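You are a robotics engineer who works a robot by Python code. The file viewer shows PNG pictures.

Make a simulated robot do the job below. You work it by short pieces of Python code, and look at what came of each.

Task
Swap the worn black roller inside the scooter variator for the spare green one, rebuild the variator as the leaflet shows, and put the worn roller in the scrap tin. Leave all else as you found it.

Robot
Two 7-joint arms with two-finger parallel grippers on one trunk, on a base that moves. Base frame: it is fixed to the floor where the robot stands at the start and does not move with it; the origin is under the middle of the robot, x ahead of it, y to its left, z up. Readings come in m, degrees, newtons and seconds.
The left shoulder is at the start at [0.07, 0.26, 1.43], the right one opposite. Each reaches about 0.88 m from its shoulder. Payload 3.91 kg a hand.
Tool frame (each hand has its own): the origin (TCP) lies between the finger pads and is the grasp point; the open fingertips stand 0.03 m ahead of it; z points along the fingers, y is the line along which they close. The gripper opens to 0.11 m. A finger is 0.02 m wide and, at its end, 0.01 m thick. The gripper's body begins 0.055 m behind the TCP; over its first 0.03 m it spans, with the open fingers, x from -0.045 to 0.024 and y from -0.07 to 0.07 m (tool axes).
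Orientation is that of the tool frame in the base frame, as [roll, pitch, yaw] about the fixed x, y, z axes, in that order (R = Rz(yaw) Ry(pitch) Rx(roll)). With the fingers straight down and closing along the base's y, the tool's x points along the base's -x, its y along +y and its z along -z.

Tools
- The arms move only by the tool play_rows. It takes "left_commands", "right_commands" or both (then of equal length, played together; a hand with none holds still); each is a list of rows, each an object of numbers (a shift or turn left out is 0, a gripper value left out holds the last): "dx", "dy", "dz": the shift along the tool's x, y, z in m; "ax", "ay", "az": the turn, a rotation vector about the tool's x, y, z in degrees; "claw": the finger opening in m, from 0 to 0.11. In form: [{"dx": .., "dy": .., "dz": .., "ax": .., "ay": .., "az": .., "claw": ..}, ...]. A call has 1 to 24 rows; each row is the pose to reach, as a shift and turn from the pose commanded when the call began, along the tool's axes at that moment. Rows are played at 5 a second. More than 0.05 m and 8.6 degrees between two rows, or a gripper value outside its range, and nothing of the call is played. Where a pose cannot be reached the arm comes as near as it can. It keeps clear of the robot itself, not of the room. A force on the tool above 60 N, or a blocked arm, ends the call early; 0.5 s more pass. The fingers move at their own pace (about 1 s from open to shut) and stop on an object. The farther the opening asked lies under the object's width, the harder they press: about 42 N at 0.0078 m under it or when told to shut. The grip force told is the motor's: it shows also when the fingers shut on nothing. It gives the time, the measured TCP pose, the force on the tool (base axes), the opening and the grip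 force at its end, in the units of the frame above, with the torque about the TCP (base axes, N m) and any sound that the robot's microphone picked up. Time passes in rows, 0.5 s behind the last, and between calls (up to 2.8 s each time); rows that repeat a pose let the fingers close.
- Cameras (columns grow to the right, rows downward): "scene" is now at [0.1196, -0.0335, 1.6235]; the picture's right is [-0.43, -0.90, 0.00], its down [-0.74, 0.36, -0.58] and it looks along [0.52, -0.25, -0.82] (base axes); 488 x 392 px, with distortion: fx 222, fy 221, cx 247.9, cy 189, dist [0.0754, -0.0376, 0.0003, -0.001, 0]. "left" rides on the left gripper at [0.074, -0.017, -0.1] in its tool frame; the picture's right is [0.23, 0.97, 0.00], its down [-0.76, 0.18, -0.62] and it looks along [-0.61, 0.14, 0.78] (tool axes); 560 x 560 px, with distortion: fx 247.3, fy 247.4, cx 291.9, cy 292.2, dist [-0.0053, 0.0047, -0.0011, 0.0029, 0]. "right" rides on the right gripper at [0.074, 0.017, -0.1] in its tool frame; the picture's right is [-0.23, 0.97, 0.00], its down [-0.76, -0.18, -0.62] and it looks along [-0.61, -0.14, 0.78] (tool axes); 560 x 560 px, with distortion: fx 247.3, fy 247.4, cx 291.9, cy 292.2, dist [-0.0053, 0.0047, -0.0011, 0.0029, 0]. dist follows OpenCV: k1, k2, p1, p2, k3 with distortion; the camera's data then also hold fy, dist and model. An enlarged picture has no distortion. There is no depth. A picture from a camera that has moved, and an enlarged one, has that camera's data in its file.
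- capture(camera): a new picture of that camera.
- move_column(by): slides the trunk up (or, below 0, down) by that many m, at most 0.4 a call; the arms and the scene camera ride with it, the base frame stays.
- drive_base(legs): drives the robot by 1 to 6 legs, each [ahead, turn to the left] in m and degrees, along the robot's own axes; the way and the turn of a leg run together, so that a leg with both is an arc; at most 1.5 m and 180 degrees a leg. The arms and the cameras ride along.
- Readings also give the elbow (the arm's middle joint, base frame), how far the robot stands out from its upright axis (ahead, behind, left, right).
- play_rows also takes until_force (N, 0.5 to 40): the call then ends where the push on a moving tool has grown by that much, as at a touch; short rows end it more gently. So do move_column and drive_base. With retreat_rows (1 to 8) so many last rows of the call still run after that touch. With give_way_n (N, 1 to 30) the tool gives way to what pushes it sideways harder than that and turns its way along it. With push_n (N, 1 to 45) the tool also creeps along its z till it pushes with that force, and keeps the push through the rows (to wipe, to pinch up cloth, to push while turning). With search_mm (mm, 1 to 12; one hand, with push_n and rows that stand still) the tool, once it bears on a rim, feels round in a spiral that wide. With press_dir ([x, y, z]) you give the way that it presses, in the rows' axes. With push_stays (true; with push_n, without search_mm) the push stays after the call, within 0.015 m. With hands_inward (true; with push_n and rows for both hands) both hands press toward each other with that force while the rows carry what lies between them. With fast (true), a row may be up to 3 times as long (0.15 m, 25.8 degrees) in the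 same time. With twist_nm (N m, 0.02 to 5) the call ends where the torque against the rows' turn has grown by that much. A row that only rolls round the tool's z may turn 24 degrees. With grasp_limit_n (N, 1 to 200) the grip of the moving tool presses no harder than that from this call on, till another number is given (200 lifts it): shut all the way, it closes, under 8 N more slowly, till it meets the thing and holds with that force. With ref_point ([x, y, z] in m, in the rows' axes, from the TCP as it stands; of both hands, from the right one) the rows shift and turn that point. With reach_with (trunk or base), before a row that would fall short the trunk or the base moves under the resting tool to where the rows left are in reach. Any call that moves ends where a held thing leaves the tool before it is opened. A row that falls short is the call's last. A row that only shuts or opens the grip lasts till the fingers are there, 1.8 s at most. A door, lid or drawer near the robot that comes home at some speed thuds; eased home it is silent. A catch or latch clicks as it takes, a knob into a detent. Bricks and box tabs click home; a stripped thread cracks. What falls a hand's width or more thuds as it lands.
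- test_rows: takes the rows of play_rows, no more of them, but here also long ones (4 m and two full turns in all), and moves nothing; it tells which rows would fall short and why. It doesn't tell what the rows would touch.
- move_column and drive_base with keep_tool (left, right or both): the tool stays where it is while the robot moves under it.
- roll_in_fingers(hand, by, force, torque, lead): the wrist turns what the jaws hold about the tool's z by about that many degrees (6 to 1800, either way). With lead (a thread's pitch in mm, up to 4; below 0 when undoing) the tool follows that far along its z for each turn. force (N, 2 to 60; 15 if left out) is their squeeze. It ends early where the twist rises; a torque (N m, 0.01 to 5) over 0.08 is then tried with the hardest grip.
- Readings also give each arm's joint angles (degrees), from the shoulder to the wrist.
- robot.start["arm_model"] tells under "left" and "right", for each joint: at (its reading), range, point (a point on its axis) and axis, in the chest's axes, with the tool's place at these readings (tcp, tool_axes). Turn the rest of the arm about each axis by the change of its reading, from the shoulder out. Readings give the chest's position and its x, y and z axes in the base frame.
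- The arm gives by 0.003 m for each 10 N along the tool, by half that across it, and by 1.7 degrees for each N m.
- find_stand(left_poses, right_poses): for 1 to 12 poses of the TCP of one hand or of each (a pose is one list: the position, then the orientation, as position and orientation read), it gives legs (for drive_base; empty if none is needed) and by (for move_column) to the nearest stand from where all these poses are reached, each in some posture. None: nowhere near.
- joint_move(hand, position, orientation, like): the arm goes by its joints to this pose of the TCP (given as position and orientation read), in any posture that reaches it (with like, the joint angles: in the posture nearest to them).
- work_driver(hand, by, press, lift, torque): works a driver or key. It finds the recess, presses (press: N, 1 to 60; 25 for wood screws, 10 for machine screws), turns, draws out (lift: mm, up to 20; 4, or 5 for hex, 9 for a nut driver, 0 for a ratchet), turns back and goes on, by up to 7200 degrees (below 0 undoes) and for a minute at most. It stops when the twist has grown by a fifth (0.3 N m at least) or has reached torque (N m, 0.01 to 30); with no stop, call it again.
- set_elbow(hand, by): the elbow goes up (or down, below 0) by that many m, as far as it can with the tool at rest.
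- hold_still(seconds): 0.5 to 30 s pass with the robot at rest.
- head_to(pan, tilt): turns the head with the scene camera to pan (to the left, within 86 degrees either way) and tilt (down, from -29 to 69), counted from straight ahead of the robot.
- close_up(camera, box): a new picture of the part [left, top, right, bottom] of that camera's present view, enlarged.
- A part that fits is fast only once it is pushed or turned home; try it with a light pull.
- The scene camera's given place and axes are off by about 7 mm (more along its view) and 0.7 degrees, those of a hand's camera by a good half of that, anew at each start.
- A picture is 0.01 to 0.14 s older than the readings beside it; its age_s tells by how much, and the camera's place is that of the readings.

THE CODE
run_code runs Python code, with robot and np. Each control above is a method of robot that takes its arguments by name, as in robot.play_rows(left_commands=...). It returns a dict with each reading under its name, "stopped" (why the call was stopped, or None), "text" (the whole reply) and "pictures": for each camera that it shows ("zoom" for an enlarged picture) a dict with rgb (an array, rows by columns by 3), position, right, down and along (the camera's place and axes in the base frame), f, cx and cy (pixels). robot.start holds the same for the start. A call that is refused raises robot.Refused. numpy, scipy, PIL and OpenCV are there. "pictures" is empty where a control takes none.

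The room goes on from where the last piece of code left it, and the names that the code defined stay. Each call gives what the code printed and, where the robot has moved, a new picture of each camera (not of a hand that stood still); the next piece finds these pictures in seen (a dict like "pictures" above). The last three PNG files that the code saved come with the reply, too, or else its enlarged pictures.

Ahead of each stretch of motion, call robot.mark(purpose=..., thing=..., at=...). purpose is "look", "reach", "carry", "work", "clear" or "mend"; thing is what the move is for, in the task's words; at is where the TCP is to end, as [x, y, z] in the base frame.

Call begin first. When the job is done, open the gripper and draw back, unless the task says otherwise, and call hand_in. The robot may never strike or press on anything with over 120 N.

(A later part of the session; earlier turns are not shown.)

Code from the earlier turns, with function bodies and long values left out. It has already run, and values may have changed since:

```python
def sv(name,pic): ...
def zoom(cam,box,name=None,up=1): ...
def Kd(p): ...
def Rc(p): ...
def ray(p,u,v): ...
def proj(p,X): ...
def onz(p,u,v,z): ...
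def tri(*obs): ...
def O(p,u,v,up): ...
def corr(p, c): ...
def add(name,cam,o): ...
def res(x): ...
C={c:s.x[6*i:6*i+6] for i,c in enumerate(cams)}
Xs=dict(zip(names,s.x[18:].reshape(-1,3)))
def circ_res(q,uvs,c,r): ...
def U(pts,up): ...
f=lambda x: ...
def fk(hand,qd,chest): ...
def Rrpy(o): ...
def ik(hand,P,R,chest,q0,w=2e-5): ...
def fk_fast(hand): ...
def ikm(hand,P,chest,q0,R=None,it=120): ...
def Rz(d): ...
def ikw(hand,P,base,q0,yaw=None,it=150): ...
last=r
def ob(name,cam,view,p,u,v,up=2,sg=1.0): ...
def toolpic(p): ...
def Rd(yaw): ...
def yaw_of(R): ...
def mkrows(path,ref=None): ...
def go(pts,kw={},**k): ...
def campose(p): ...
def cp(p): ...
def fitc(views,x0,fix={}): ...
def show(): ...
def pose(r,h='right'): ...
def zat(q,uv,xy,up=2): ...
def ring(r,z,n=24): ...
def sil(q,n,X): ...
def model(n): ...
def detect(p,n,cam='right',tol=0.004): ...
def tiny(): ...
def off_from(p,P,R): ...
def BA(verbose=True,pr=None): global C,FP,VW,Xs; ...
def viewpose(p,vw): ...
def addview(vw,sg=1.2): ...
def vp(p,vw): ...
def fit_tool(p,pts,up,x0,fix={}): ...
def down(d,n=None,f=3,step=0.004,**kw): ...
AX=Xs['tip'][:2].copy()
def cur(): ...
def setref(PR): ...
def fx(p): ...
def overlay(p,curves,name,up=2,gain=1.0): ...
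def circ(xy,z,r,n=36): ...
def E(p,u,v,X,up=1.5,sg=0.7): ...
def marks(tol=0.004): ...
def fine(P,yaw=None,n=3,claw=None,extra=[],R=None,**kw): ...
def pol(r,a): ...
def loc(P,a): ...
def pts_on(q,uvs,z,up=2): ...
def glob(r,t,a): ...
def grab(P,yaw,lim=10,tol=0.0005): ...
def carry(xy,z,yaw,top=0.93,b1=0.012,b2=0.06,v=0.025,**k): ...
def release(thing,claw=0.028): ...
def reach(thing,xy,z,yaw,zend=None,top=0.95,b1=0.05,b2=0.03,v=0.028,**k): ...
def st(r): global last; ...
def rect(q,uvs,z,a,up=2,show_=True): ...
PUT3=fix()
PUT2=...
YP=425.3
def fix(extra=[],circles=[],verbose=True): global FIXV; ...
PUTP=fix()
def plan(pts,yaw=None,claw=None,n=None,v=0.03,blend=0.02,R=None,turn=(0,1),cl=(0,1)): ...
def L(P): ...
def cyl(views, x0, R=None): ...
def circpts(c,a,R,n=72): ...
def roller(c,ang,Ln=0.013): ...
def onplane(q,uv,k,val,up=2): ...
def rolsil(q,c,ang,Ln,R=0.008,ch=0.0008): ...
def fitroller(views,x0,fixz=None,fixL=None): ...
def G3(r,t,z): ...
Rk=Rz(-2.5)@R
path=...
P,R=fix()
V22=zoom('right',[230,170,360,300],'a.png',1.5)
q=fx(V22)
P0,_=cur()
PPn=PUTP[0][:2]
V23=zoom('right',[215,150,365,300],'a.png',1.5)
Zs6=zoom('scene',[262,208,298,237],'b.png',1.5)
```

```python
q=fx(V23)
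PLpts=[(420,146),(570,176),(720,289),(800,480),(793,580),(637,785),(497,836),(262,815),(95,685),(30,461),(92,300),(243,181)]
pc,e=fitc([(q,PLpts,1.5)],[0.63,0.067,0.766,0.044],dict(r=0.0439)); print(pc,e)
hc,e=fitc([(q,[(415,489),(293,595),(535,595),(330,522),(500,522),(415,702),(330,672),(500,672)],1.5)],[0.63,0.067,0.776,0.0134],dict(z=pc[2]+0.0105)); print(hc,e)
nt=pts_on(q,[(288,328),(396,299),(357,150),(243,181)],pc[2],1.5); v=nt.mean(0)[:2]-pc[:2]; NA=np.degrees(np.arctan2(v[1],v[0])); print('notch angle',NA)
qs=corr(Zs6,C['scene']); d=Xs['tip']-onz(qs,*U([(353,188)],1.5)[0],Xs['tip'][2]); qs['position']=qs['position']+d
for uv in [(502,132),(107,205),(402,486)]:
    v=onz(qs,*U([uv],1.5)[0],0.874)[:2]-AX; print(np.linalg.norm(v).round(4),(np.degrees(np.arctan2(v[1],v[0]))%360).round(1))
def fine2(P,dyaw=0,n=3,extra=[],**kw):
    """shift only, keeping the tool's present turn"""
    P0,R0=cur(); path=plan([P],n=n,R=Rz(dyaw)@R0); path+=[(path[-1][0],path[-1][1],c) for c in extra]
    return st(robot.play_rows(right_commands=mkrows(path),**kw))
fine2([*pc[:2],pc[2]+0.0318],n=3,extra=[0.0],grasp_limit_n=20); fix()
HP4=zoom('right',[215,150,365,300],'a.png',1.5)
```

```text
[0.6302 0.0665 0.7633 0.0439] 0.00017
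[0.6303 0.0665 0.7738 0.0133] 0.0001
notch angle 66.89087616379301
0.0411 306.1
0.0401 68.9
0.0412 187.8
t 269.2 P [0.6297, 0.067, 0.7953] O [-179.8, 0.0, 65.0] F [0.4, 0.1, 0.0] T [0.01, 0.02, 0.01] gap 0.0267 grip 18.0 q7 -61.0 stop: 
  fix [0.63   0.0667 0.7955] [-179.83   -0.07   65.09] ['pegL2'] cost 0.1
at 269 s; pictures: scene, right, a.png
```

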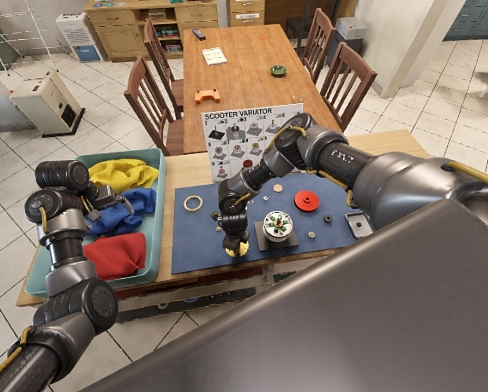

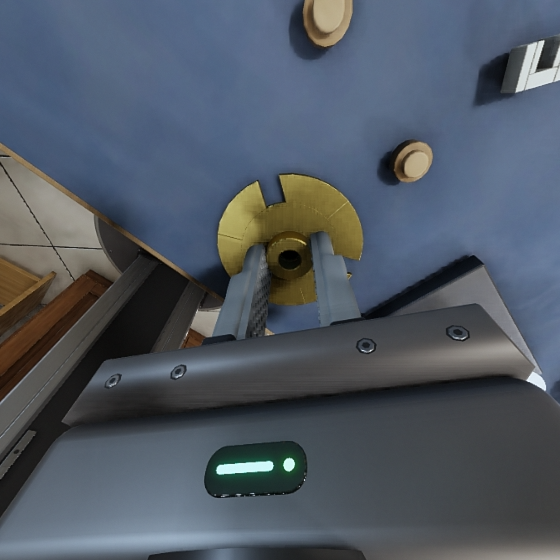

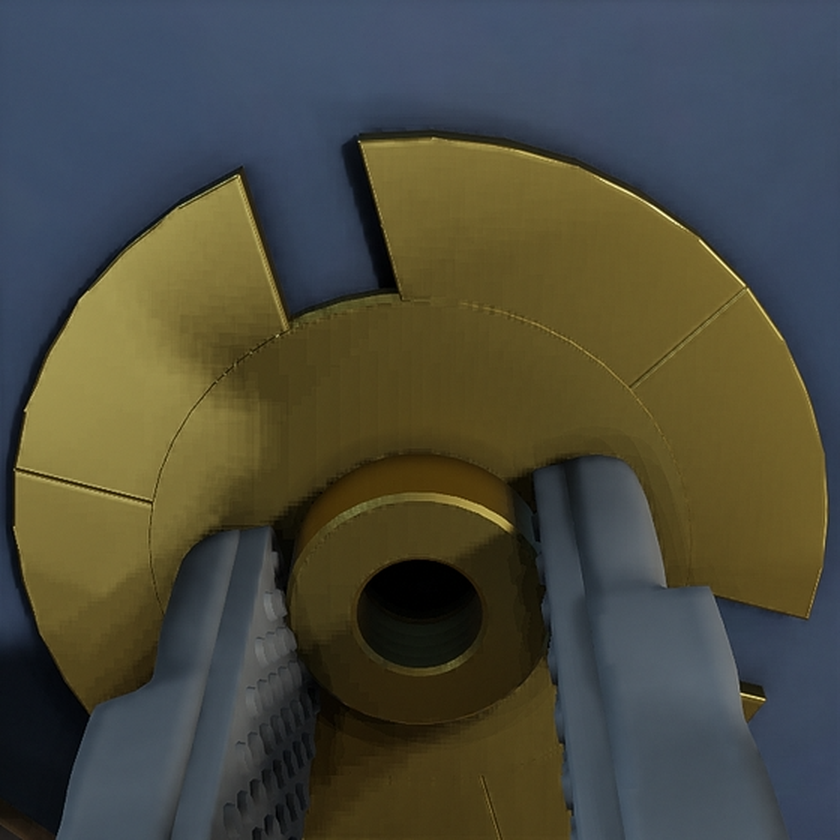

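```python
pt,e=fit_tool(HP4,[(435,137),(580,166),(745,287),(826,480),(809,617),(85,712),(15,468),(80,295),(240,173)],1.5,[0,0,0.032,0.044],dict(r=0.0439)); print('plate in tool',pt,e)
nt=np.array([onz(cp(toolpic(HP4)),*U([uv],1.5)[0],pt[2]) for uv in [(289,330),(402,298),(360,141),(240,173)]]); v=nt.mean(0)[:2]-pt[:2]; NT=-np.degrees(np.arctan2(v[1],v[0])); print('notch rel. yaw',NT)
robot.mark(purpose='carry',thing='ramp plate',at=[float(AX[0]),float(AX[1]),0.898])
YP2=360+67.6-NT
carry(AX,0.9425,YP2,top=0.962,b1=0.045,b2=0.012,v=0.024); fix()
V24=zoom('right',[185,50,395,260],'a.png',2); V24b=zoom('right',[255,220,325,290],'b.png',1)
```

```text
plate in tool [ 0.0006 -0.      0.0306  0.0439] 0.00012
notch rel. yaw 1.1393859766094367
t 273.3 P [0.6648, -0.0836, 0.9423] O [180.0, -0.2, 66.6] F [0.1, 0.3, -1.1] T [0.02, 0.0, -0.04] gap 0.0267 grip 18.2 q7 -62.3 stop: 
  fix [ 0.6649 -0.0832  0.9425] [-180.     -0.15   66.64] [] cost 0.0
at 273 s; pictures: scene, right, a.png, b.png
```

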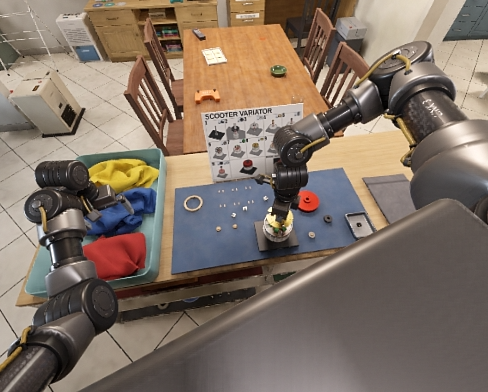

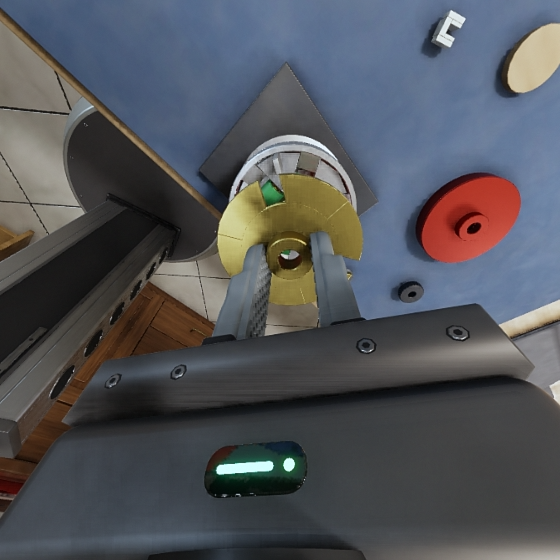

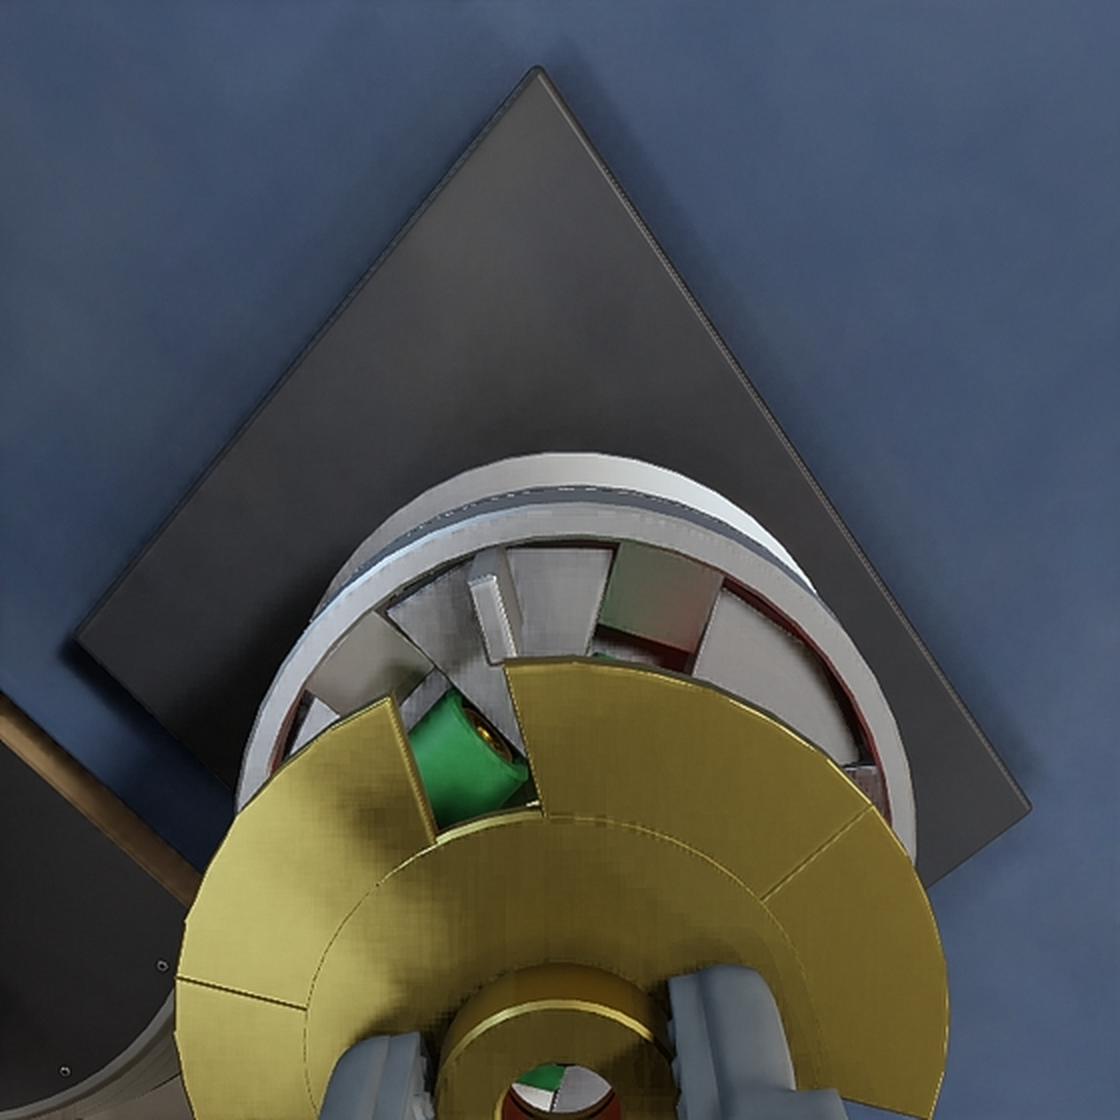

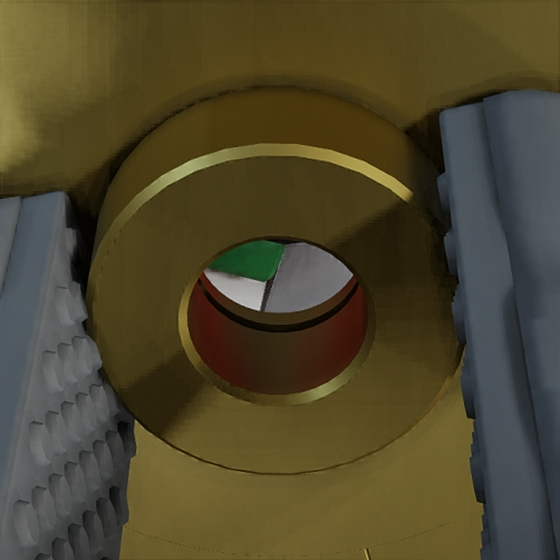

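```python
P,R=fix([E(V24,539,70,Xs['cFL'],2,1.5),E(V24,77,640,Xs['cNL'],2,1.5),E(V24,1030,807,Xs['cFR'],2,1.5)])
rect(fx(V24),[(491,664),(513,658),(494,573),(469,580)],0.874,67.6)
tg=AX-0.0003*R[:2,0]
path=[(np.r_[tg,z],R,None) for z in (0.941,0.938,0.934,0.930,0.926,0.922,0.918,0.914,0.910,0.906,0.902,0.8995)]
st(robot.play_rows(right_commands=mkrows(path),until_force=5)); fix()
V25=zoom('right',[215,150,365,300],'a.png',2)
```

```text
fix [ 0.6644 -0.0836  0.9426] [-179.99   -0.11   66.62] [] cost 1.5
centre [ 0.6814 -0.0462  0.874 ] loc [40.8 -0.7] dir 67.1 (np.float64(66.5), np.float64(67.7)) size [9.4 2.9]
t 276.1 P [0.6661, -0.0851, 0.8996] O [180.0, -0.3, 66.6] F [-1.0, -0.5, -1.7] T [0.0, 0.02, 0.02] gap 0.0266 grip 18.5 q7 -67.5 stop: 
  fix [ 0.6657 -0.0843  0.8998] [179.98  -0.28  66.63] [] cost 0.0
at 276 s; pictures: scene, right, a.png
```

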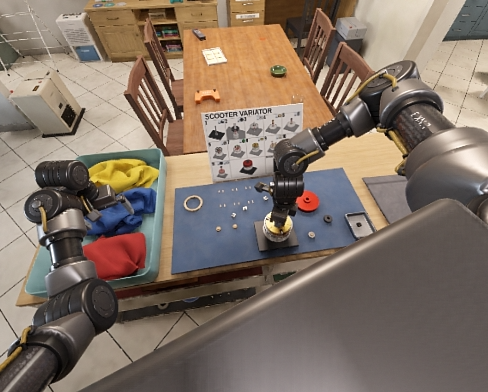

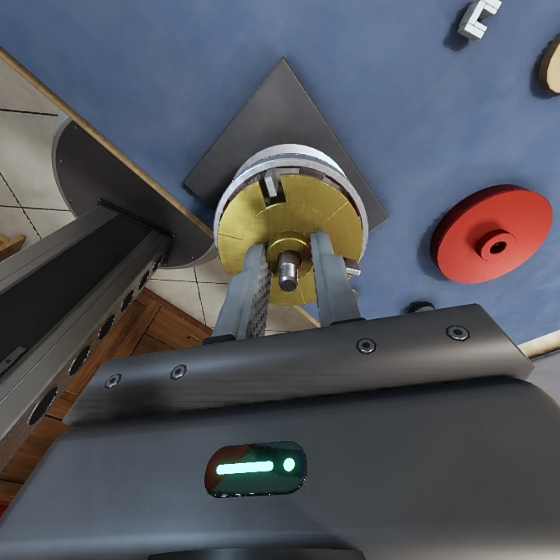

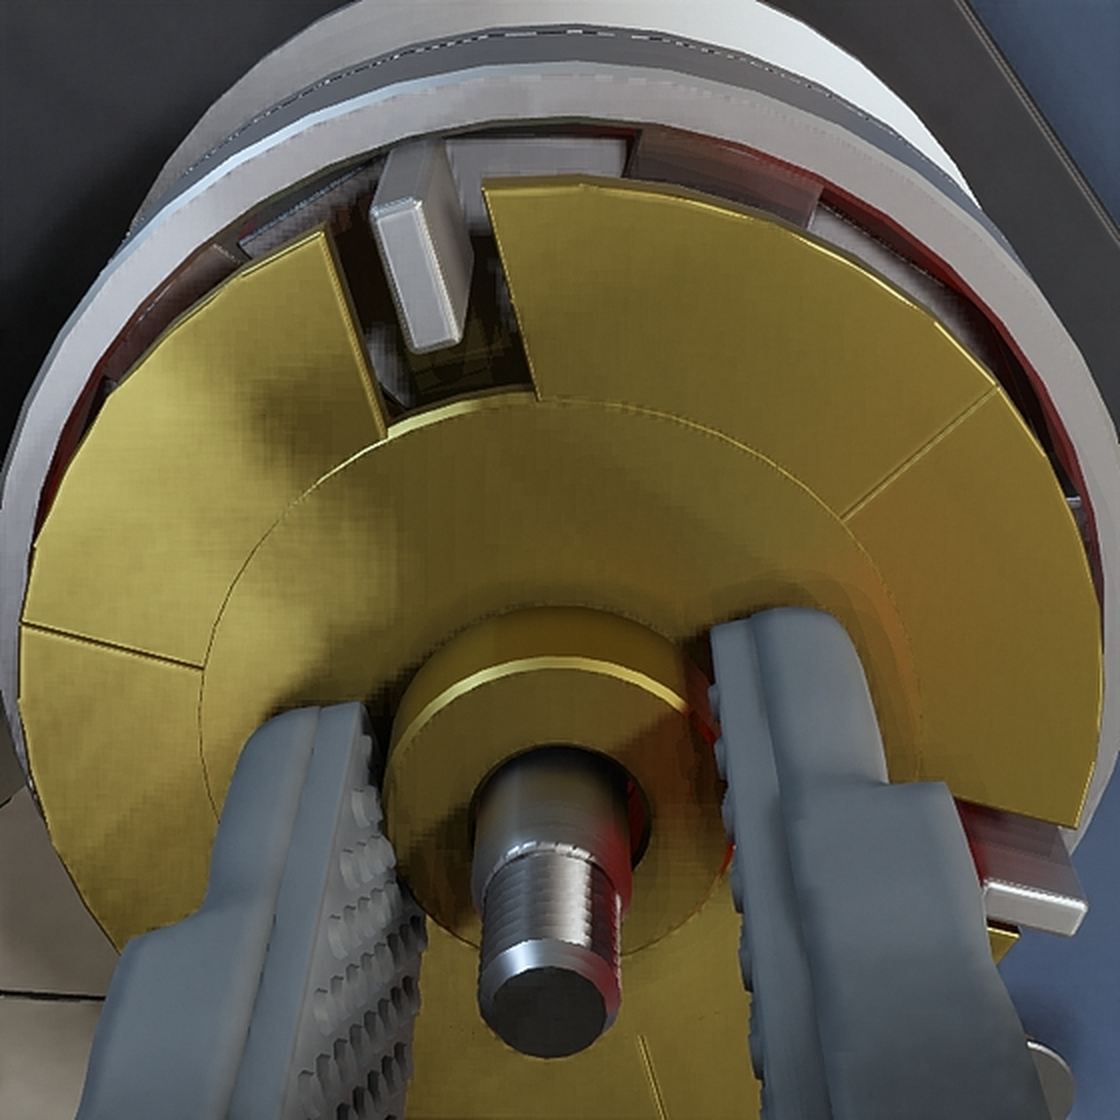

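```python
P,R=fix([E(V25,548,1012,Xs['tip'],2)]); q=fx(V25)
zp=P[2]-0.0313
pc,e=fitc([(q,[(580,184),(775,226),(997,386),(1103,640),(1078,826),(115,945),(20,622),(107,395),(322,232)],2)],[*AX,zp,0.044],dict(z=zp)); print('plate',pc,(pc[:2]-AX)*1000,e)
n1,_=rect(q,[(386,440),(540,400),(484,190),(322,232)],zp,67); r1,_=rect(q,[(414,355),(463,343),(421,198),(369,210)],0.874,67)
print('notch 307 edges',[(loc(p,307)[:2]*1000).round(1) for p in pts_on(q,[(1078,826),(955,799),(1019,932),(995,960)],zp)])
print('rib 307',[(loc(p,307)[:2]*1000).round(1) for p in pts_on(q,[(1089,903),(1073,938),(990,879),(990,921)],0.874)])
tiny()
```

```text
fix [ 0.6657 -0.0842  0.8998] [179.99  -0.28  66.63] [] cost 0.0
plate [ 0.6658 -0.0839  0.8685  0.044 ] [ 0.5553 -0.2393] 0.00011
centre [ 0.6795 -0.0504  0.8685] loc [36.2 -0.1] dir 67.6 (np.float64(67.6), np.float64(67.6)) size [14.7 11.6]
centre [ 0.6816 -0.0466  0.874 ] loc [40.5 -0.6] dir 67.3 (np.float64(68.3), np.float64(66.4)) size [9.6 3.5]
notch 307 edges [array([44.2,  6.8]), array([33.2,  6.2]), array([44.1, -4.6]), array([43.3, -8. ])]
rib 307 [array([45.8,  2.9]), array([46.1, -0.7]), array([36.9,  2.7]), array([38.7, -1.1])]
at 276 s; pictures: none.png
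```

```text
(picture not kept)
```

```python
Rk=Rz(-0.7)@R; tg=P[:2]+[-0.0003,0.0001]
path=[(np.r_[tg,z],Rk,None) for z in (0.8995,0.8988,0.898,0.8972,0.8964,0.8956,0.8948)]
st(robot.play_rows(right_commands=mkrows(path),until_force=3)); fix()
V26=zoom('right',[215,150,365,300],'a.png',1.5)
```

```text
t 278.1 P [0.6661, -0.084, 0.8962] O [-179.9, -0.1, 66.2] F [-0.8, 0.2, 0.3] T [0.01, 0.01, 0.0] gap 0.0266 grip 18.0 q7 -67.5 stop: stopped in row 7 (right hand): the force on the tool changed by as much as was asked; the 
  fix [ 0.6659 -0.0847  0.8971] [-179.88   -0.13   66.17] [] cost 0.0
at 278 s; pictures: scene, right, a.png
```

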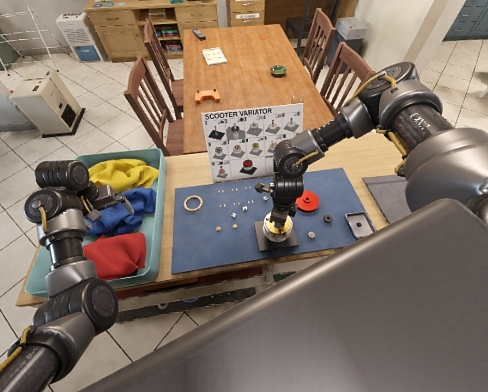

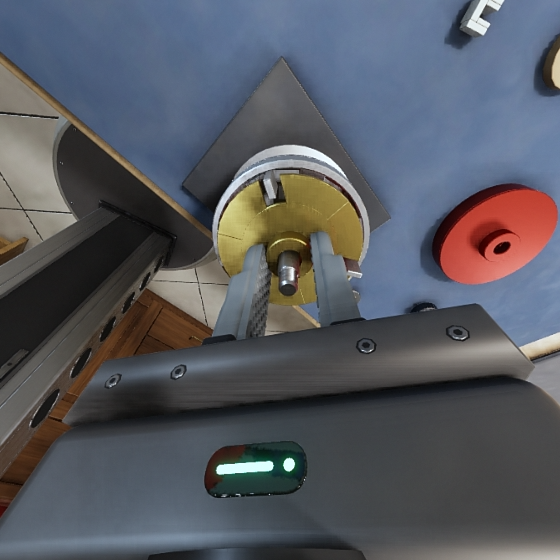

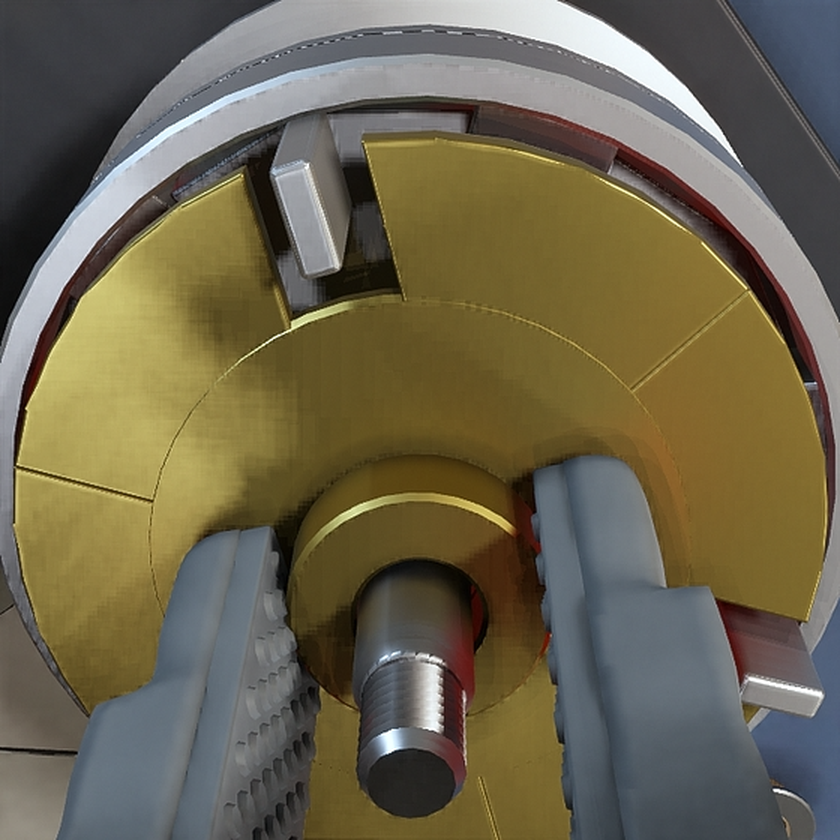

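```python
release('ramp plate',0.038)
reach('third slider',PUT2[0][:2],0.805,425.2,zend=0.797,top=0.948,b1=0.015,b2=0.06,claw=0.028,cl=(0.25,1)); fix()
V27=zoom('right',[255,205,325,275],'a.png',1.5); Zs7=zoom('scene',[262,208,298,237],'b.png',1.5)
```

```text
t 278.9 P [0.6663, -0.084, 0.8961] O [-179.9, -0.1, 66.2] F [0.2, 0.3, 0.5] T [0.0, 0.0, -0.01] gap 0.0375 grip 0.2 q7 -67.5 stop: 
t 282.9 P [0.7555, 0.0757, 0.804] O [179.7, 0.1, 64.9] F [0.9, 0.2, 0.3] T [-0.04, 0.0, -0.01] gap 0.0274 grip 0.0 q7 -77.6 stop: 
  fix [0.7563 0.0759 0.8034] [179.68   0.08  64.93] ['b3', 'b4', 'b9', 'b10', 'b11', 'b12', 'pegL1'] cost 3.7
at 283 s; pictures: scene, right, a.png, b.png
```

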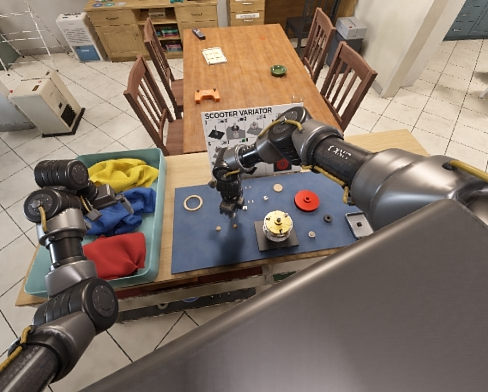

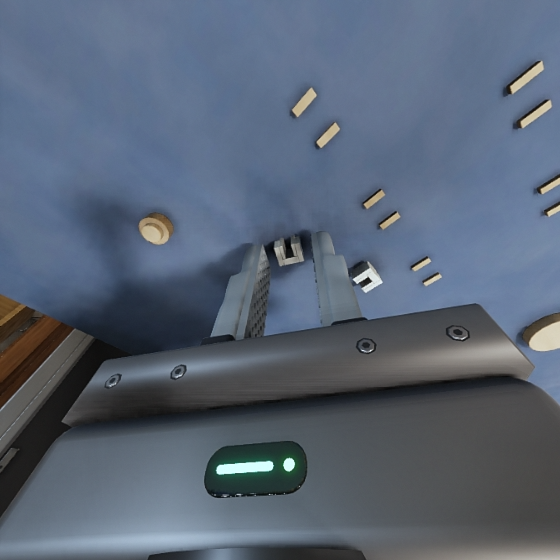

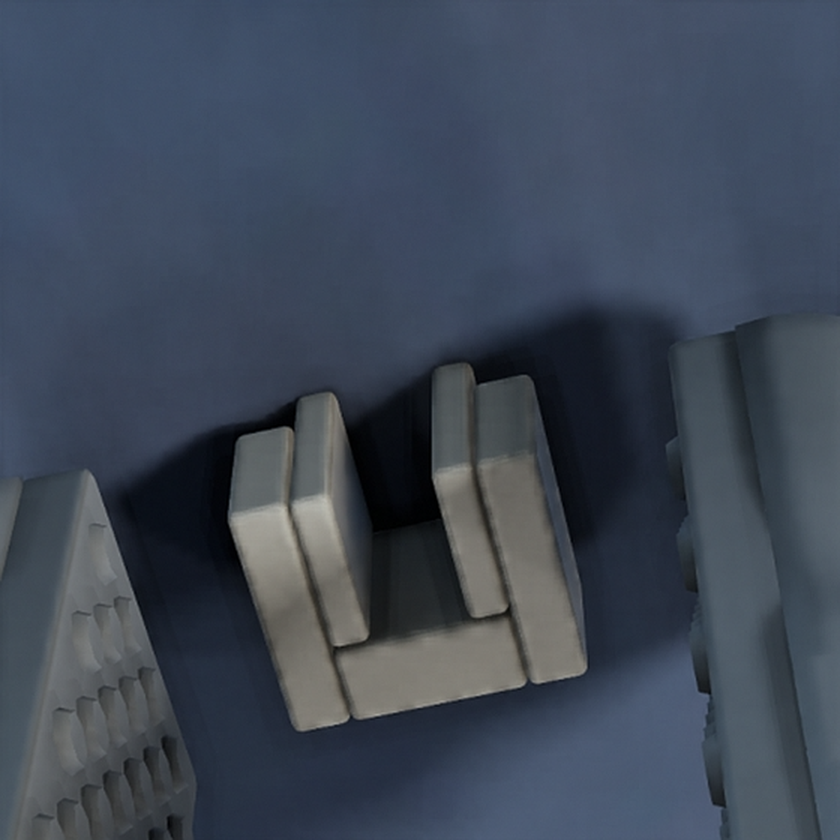

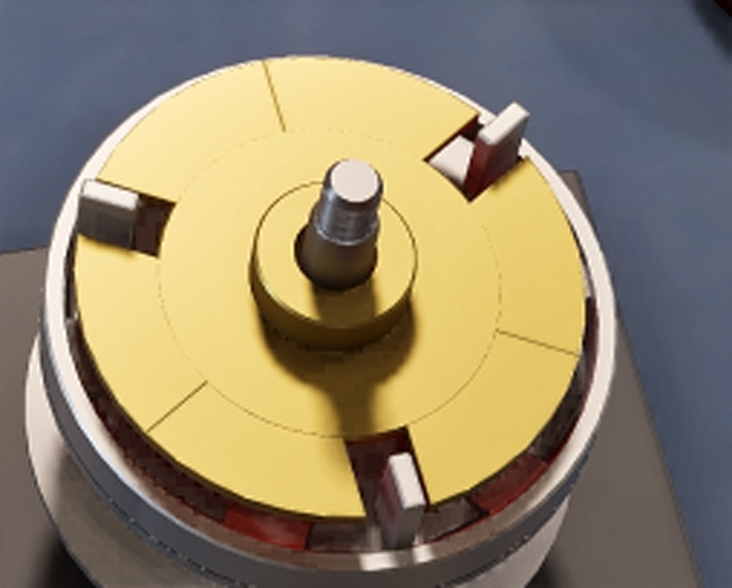

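```python
c,a=rect(fx(V27),[(296,733),(589,672),(538,452),(227,515)],0.7738,65.3,1.5)
P,R=cur()
fine2([*c[:2],0.7975],dyaw=(a+360-yaw_of(R)),n=3,extra=[0.0],grasp_limit_n=10); fix()
assert 0.014<last['right_finger_gap']<0.0165
robot.mark(purpose='carry',thing='third slider',at=[*map(float,glob(0.037,0,66.3)),0.8975])
carry(glob(0.0368,0,66.3),0.9115,426.8,top=0.935,b1=0.06,b2=0.015,v=0.022); fix()
V28=zoom('right',[245,195,345,335],'a.png',2); V28b=zoom('right',[255,205,325,275],'b.png',2)
```

```text
centre [0.7556 0.0752 0.7738] loc [182.1 -15.7] dir 65.0 (np.float64(65.1), np.float64(65.0)) size [13.1 15.8]
t 285.1 P [0.7573, 0.0751, 0.7974] O [179.7, 0.1, 64.9] F [0.4, -0.3, 0.8] T [-0.01, 0.02, 0.01] gap 0.0154 grip 10.7 q7 -78.1 stop: 
  fix [0.756  0.075  0.7978] [179.74   0.11  64.86] ['b3', 'b9', 'b10', 'b11', 'b12', 'pegL1'] cost 1.7
t 289.2 P [0.6803, -0.0508, 0.9118] O [179.9, -0.1, 67.0] F [-0.8, 0.3, 1.0] T [0.02, -0.06, -0.02] gap 0.0153 grip 10.5 q7 -64.4 stop: 
  fix [ 0.6799 -0.0509  0.9114] [179.88  -0.14  66.89] ['b12', 'pegL2'] cost 1.0
at 289 s; pictures: scene, right, a.png, b.png
```

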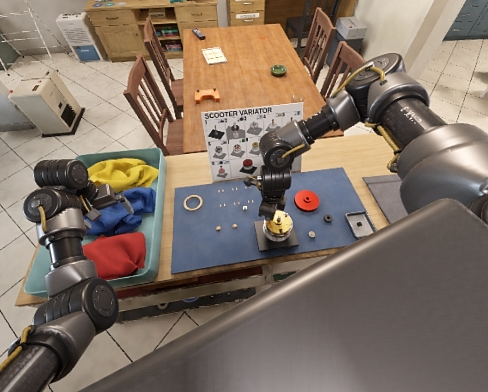

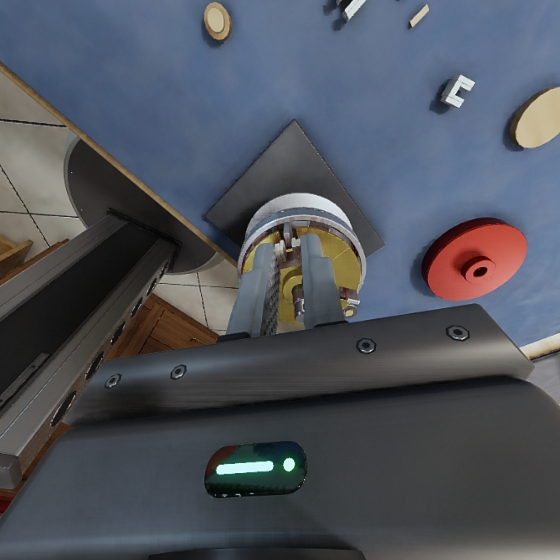

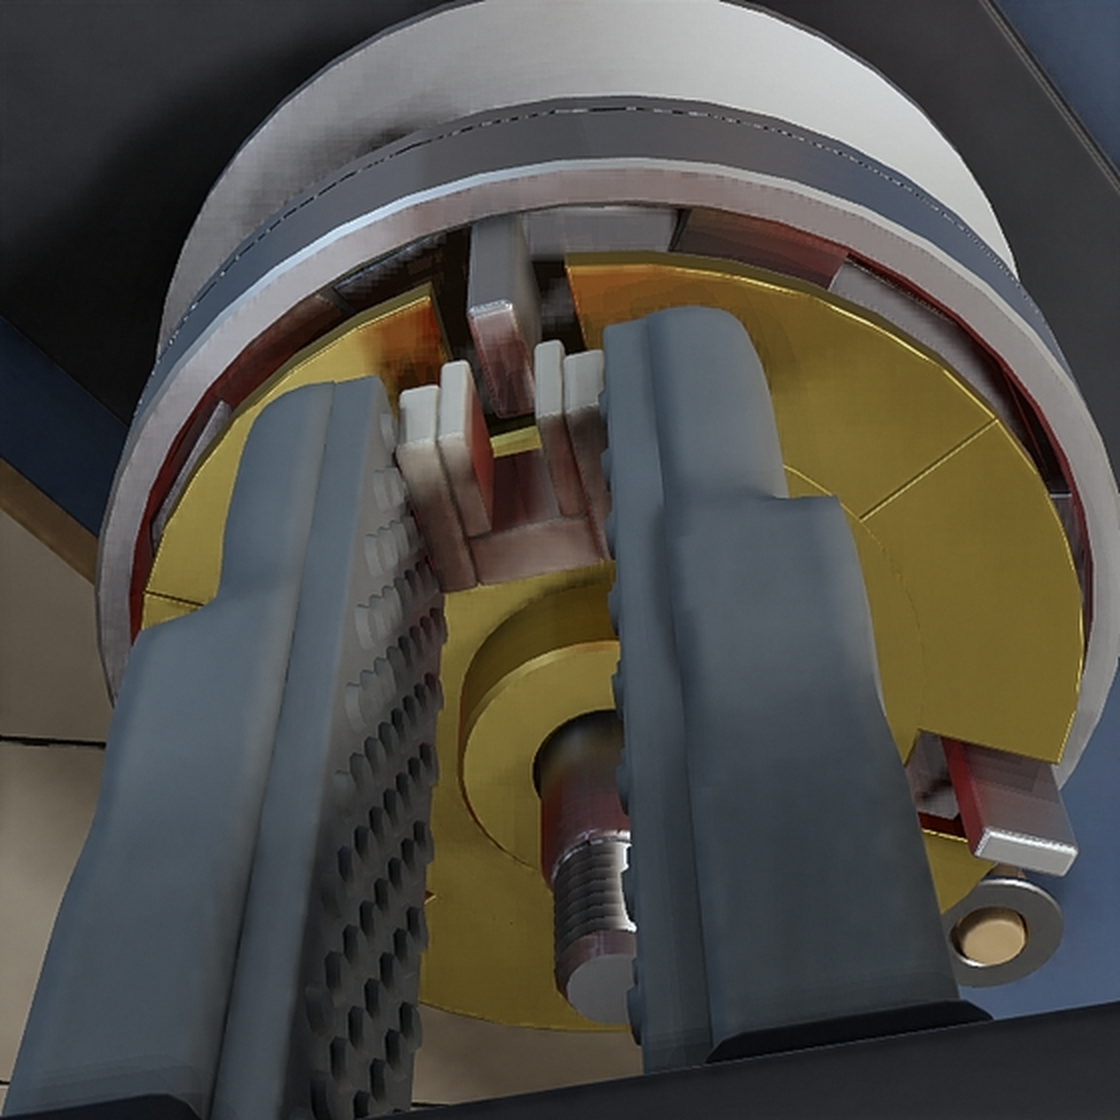

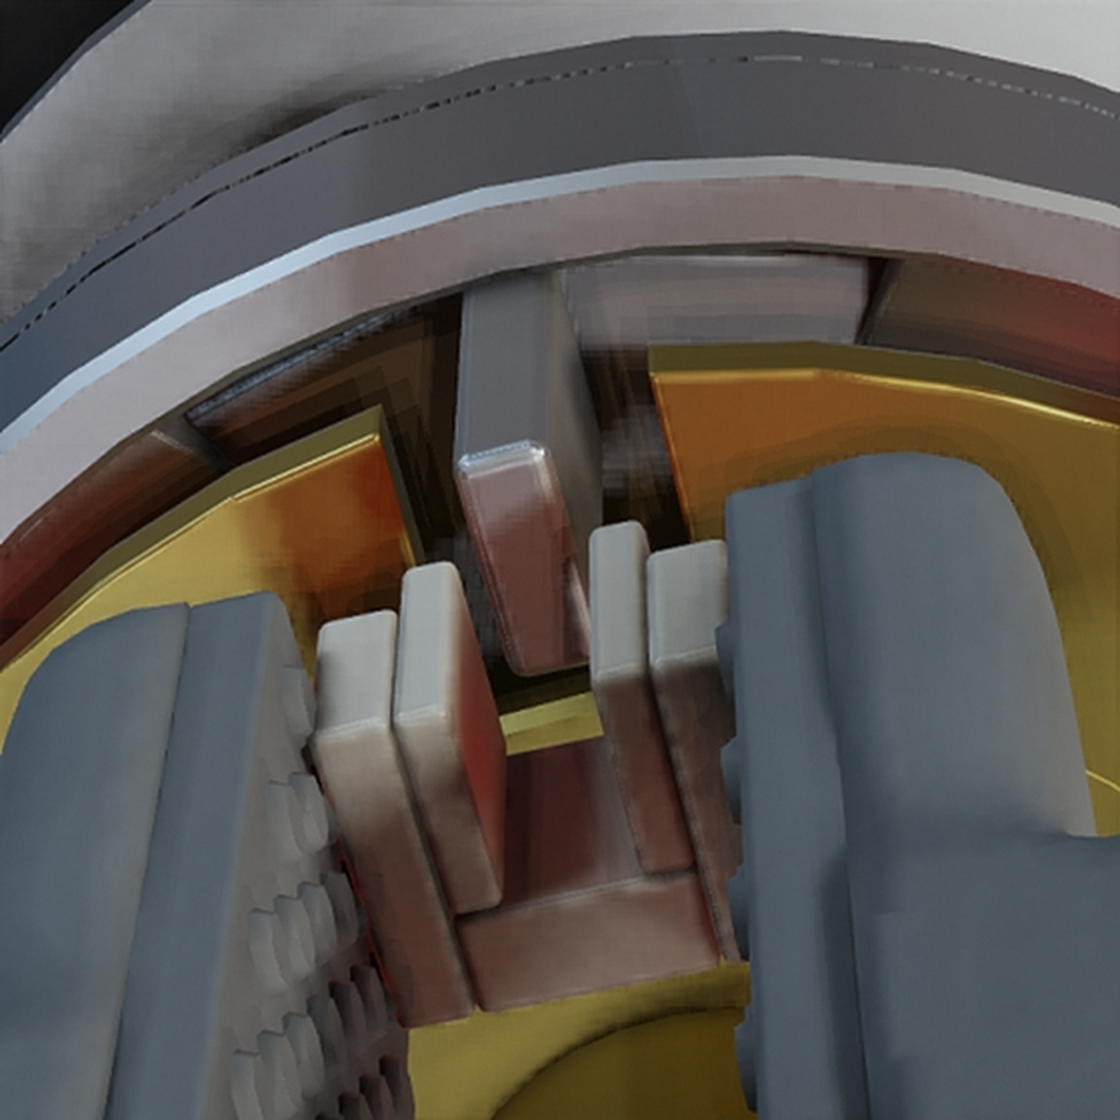

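```python
def tp(p,uvs,z,up=2): return np.array([onz(cp(toolpic(p)),*U([uv],up)[0],z)[:2] for uv in uvs])*1000
P,R=cur(); zr_=P[2]-0.874; zpl=P[2]-0.866
print('rib',tp(V28b,[(455,458),(545,441),(515,677),(594,663)],zr_).round(1))
print('notch',tp(V28b,[(376,436),(652,373),(416,562),(692,538),(552,723)],zpl).round(1))
print('slot',tp(V28b,[(452,712),(592,678),(502,905),(641,875)],0.024).round(1))
print('stem',tp(V28b,[(393,722),(650,665),(478,1011),(719,966)],0.024).round(1))
tiny()
```

```text
rib [[ 9.9 -1.8]
 [ 9.9  1.7]
 [ 0.3 -1.8]
 [ 0.2  1.4]]
notch [[ 7.9 -5.8]
 [ 8.1  5.6]
 [ 2.2 -5.6]
 [ 0.7  5.6]
 [-6.3 -1.9]]
slot [[ 6.5 -2.4]
 [ 6.7  2.8]
 [-1.8 -2.6]
 [-1.7  2.8]]
stem [[ 6.6 -4.6]
 [ 6.7  5. ]
 [-6.2 -4.6]
 [-6.3  4.8]]
at 289 s; pictures: none.png
```

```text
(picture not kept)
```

```python
def insert(dx,dy,depth,az=0,f=2.2,step=0.0016):
    P,R=cur(); dn=R.T@np.array([0,0,-1.]); n=int(np.ceil(depth/step)); rows=[]
    for i in range(n+1):
        d=np.array([dx,dy,0])+dn*depth*i/n; rows.append(dict(dx=float(d[0]),dy=float(d[1]),dz=float(d[2]),az=az))
    return st(robot.play_rows(right_commands=rows,until_force=f))
insert(0.0010,-0.00025,0.016); fix()
V29=zoom('right',[255,215,325,285],'a.png',1.5)
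```

```text
t 292.1 P [0.6797, -0.0502, 0.8966] O [179.9, -0.1, 67.0] F [-0.1, 0.2, 0.3] T [0.0, 0.04, 0.02] gap 0.0153 grip 10.3 q7 -65.8 stop: stopped in row 11 (right hand): the force on the tool changed by as much as was asked; the
  fix [ 0.6795 -0.0498  0.8971] [179.87  -0.11  66.98] ['b12'] cost 0.2
at 292 s; pictures: scene, right, a.png
```

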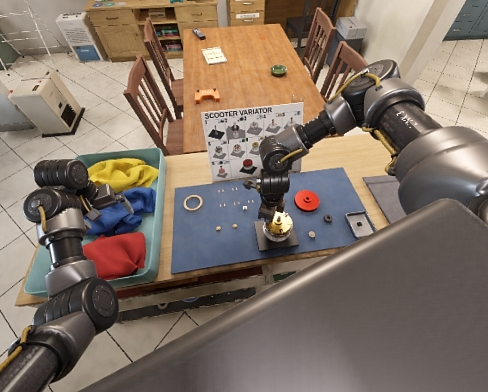

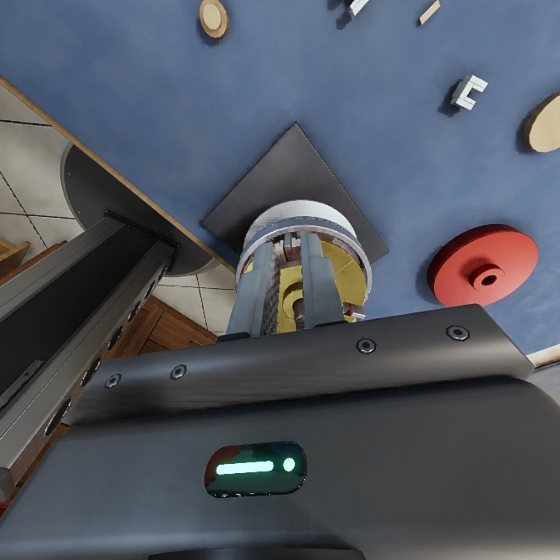

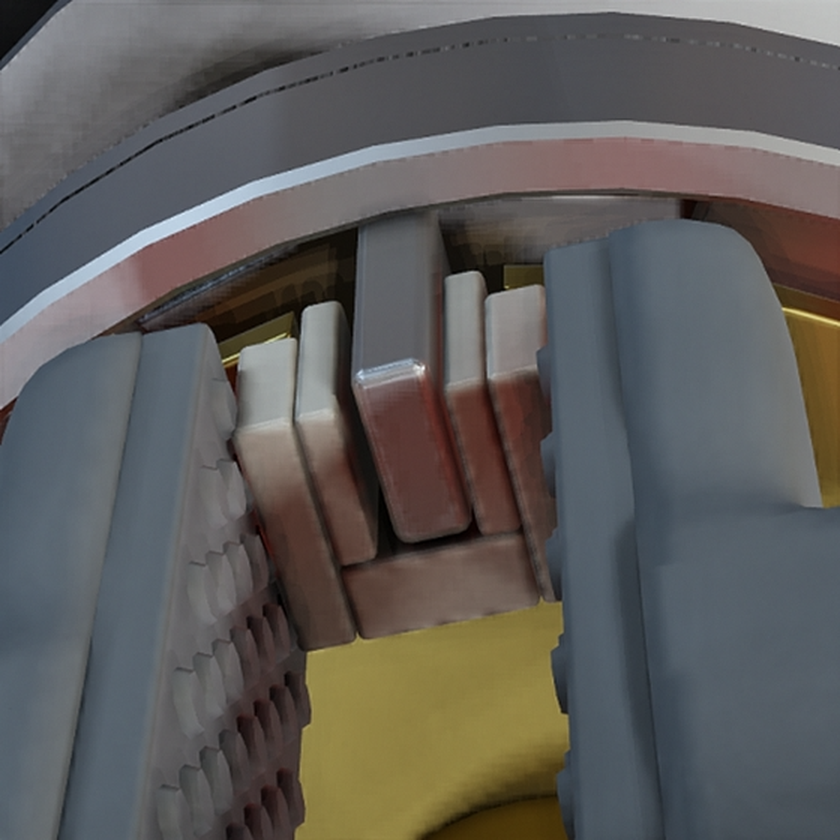

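```python
release('third slider')
Z=zoom('right',[255,215,325,285],'b.png',1)
reach('second slider',PUT3[0][:2],0.805,364.4,zend=0.797,top=0.935,b1=0.015,b2=0.06); fix()
V30=zoom('right',[255,205,325,275],'a.png',1.5)
```

```text
t 292.9 P [0.6799, -0.0503, 0.8964] O [179.9, -0.1, 67.0] F [-0.5, 0.0, -0.2] T [-0.02, 0.0, 0.03] gap 0.0283 grip 0.1 q7 -65.9 stop: 
t 296.1 P [0.783, 0.028, 0.8058] O [-180.0, 0.3, 4.5] F [0.4, 0.3, 0.0] T [-0.03, -0.02, 0.01] gap 0.0283 grip 0.1 q7 -28.3 stop: 
  fix [0.784  0.0274 0.8052] [179.96   0.27   4.48] ['b2', 'b3', 'b9', 'b10', 'b11', 'b12', 'pegL1'] cost 26.1
at 296 s; pictures: scene, right, b.png, a.png
```

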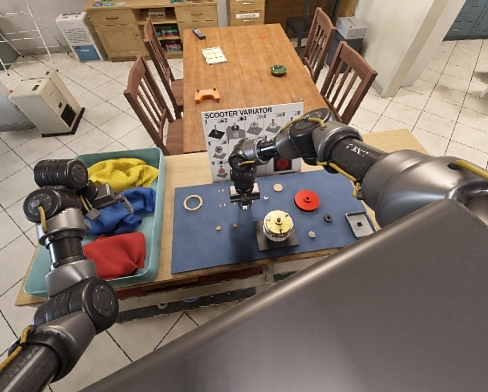

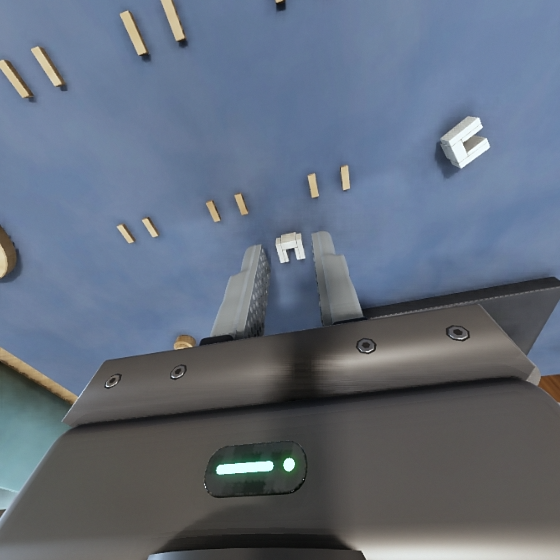

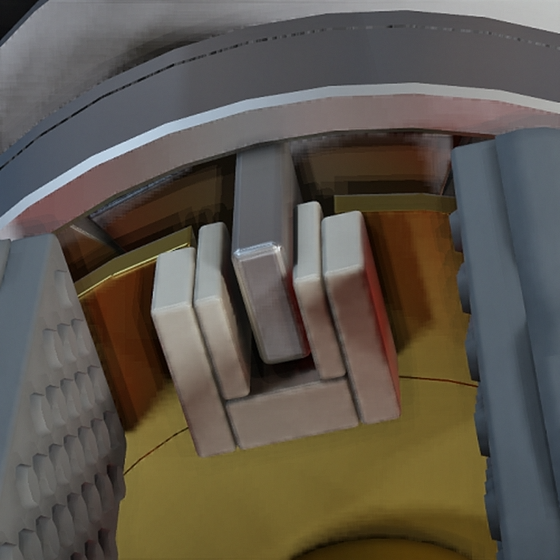

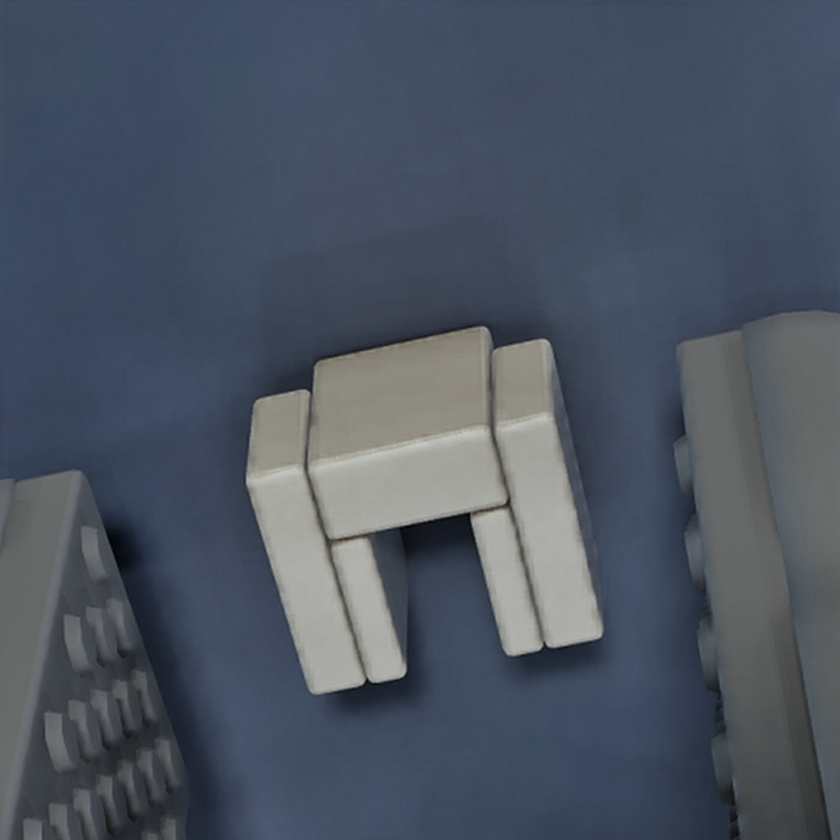

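```python
c,a=rect(fx(V30),[(246,477),(554,413),(605,637),(311,696)],0.7738,184.5,1.5)
P,R=cur()
fine2([*c[:2],0.7975],dyaw=(a+180-yaw_of(R)),n=3,extra=[0.0],grasp_limit_n=10); P,R=fix(); ZS=P[2]-0.7738
assert 0.014<last['right_finger_gap']<0.0165
robot.mark(purpose='carry',thing='second slider',at=[*map(float,glob(0.0373,0,187.5)),0.8975])
carry(glob(0.0373,0,187.5),0.9115,367.3,top=0.962,b1=0.06,b2=0.015,v=0.026); fix()
V31=zoom('right',[240,150,350,280],'a.png',1.5); V31b=zoom('right',[255,205,325,275],'b.png',2)
```

```text
centre [0.784  0.0268 0.7738] loc [-127.  -100.8] dir 184.4 (np.float64(184.3), np.float64(184.6)) size [13.2 15.8]
t 298.2 P [0.7846, 0.0266, 0.7964] O [-180.0, 0.3, 4.6] F [-0.6, 0.5, 0.7] T [0.02, -0.01, -0.03] gap 0.0155 grip 6.8 q7 -29.4 stop: 
  fix [0.7844 0.0266 0.797 ] [179.93   0.23   4.56] ['b2', 'b3', 'b9', 'b10', 'b11', 'b12'] cost 2.5
t 302.6 P [0.6277, -0.0885, 0.9113] O [179.7, -0.1, 7.0] F [-0.2, 0.1, -0.1] T [-0.01, 0.01, 0.01] gap 0.0154 grip 6.4 q7 -1.6 stop: 
  fix [ 0.6277 -0.0883  0.9116] [179.73  -0.19   7.09] ['pegL1', 'pegL2'] cost 0.2
at 303 s; pictures: scene, right, a.png, b.png
```

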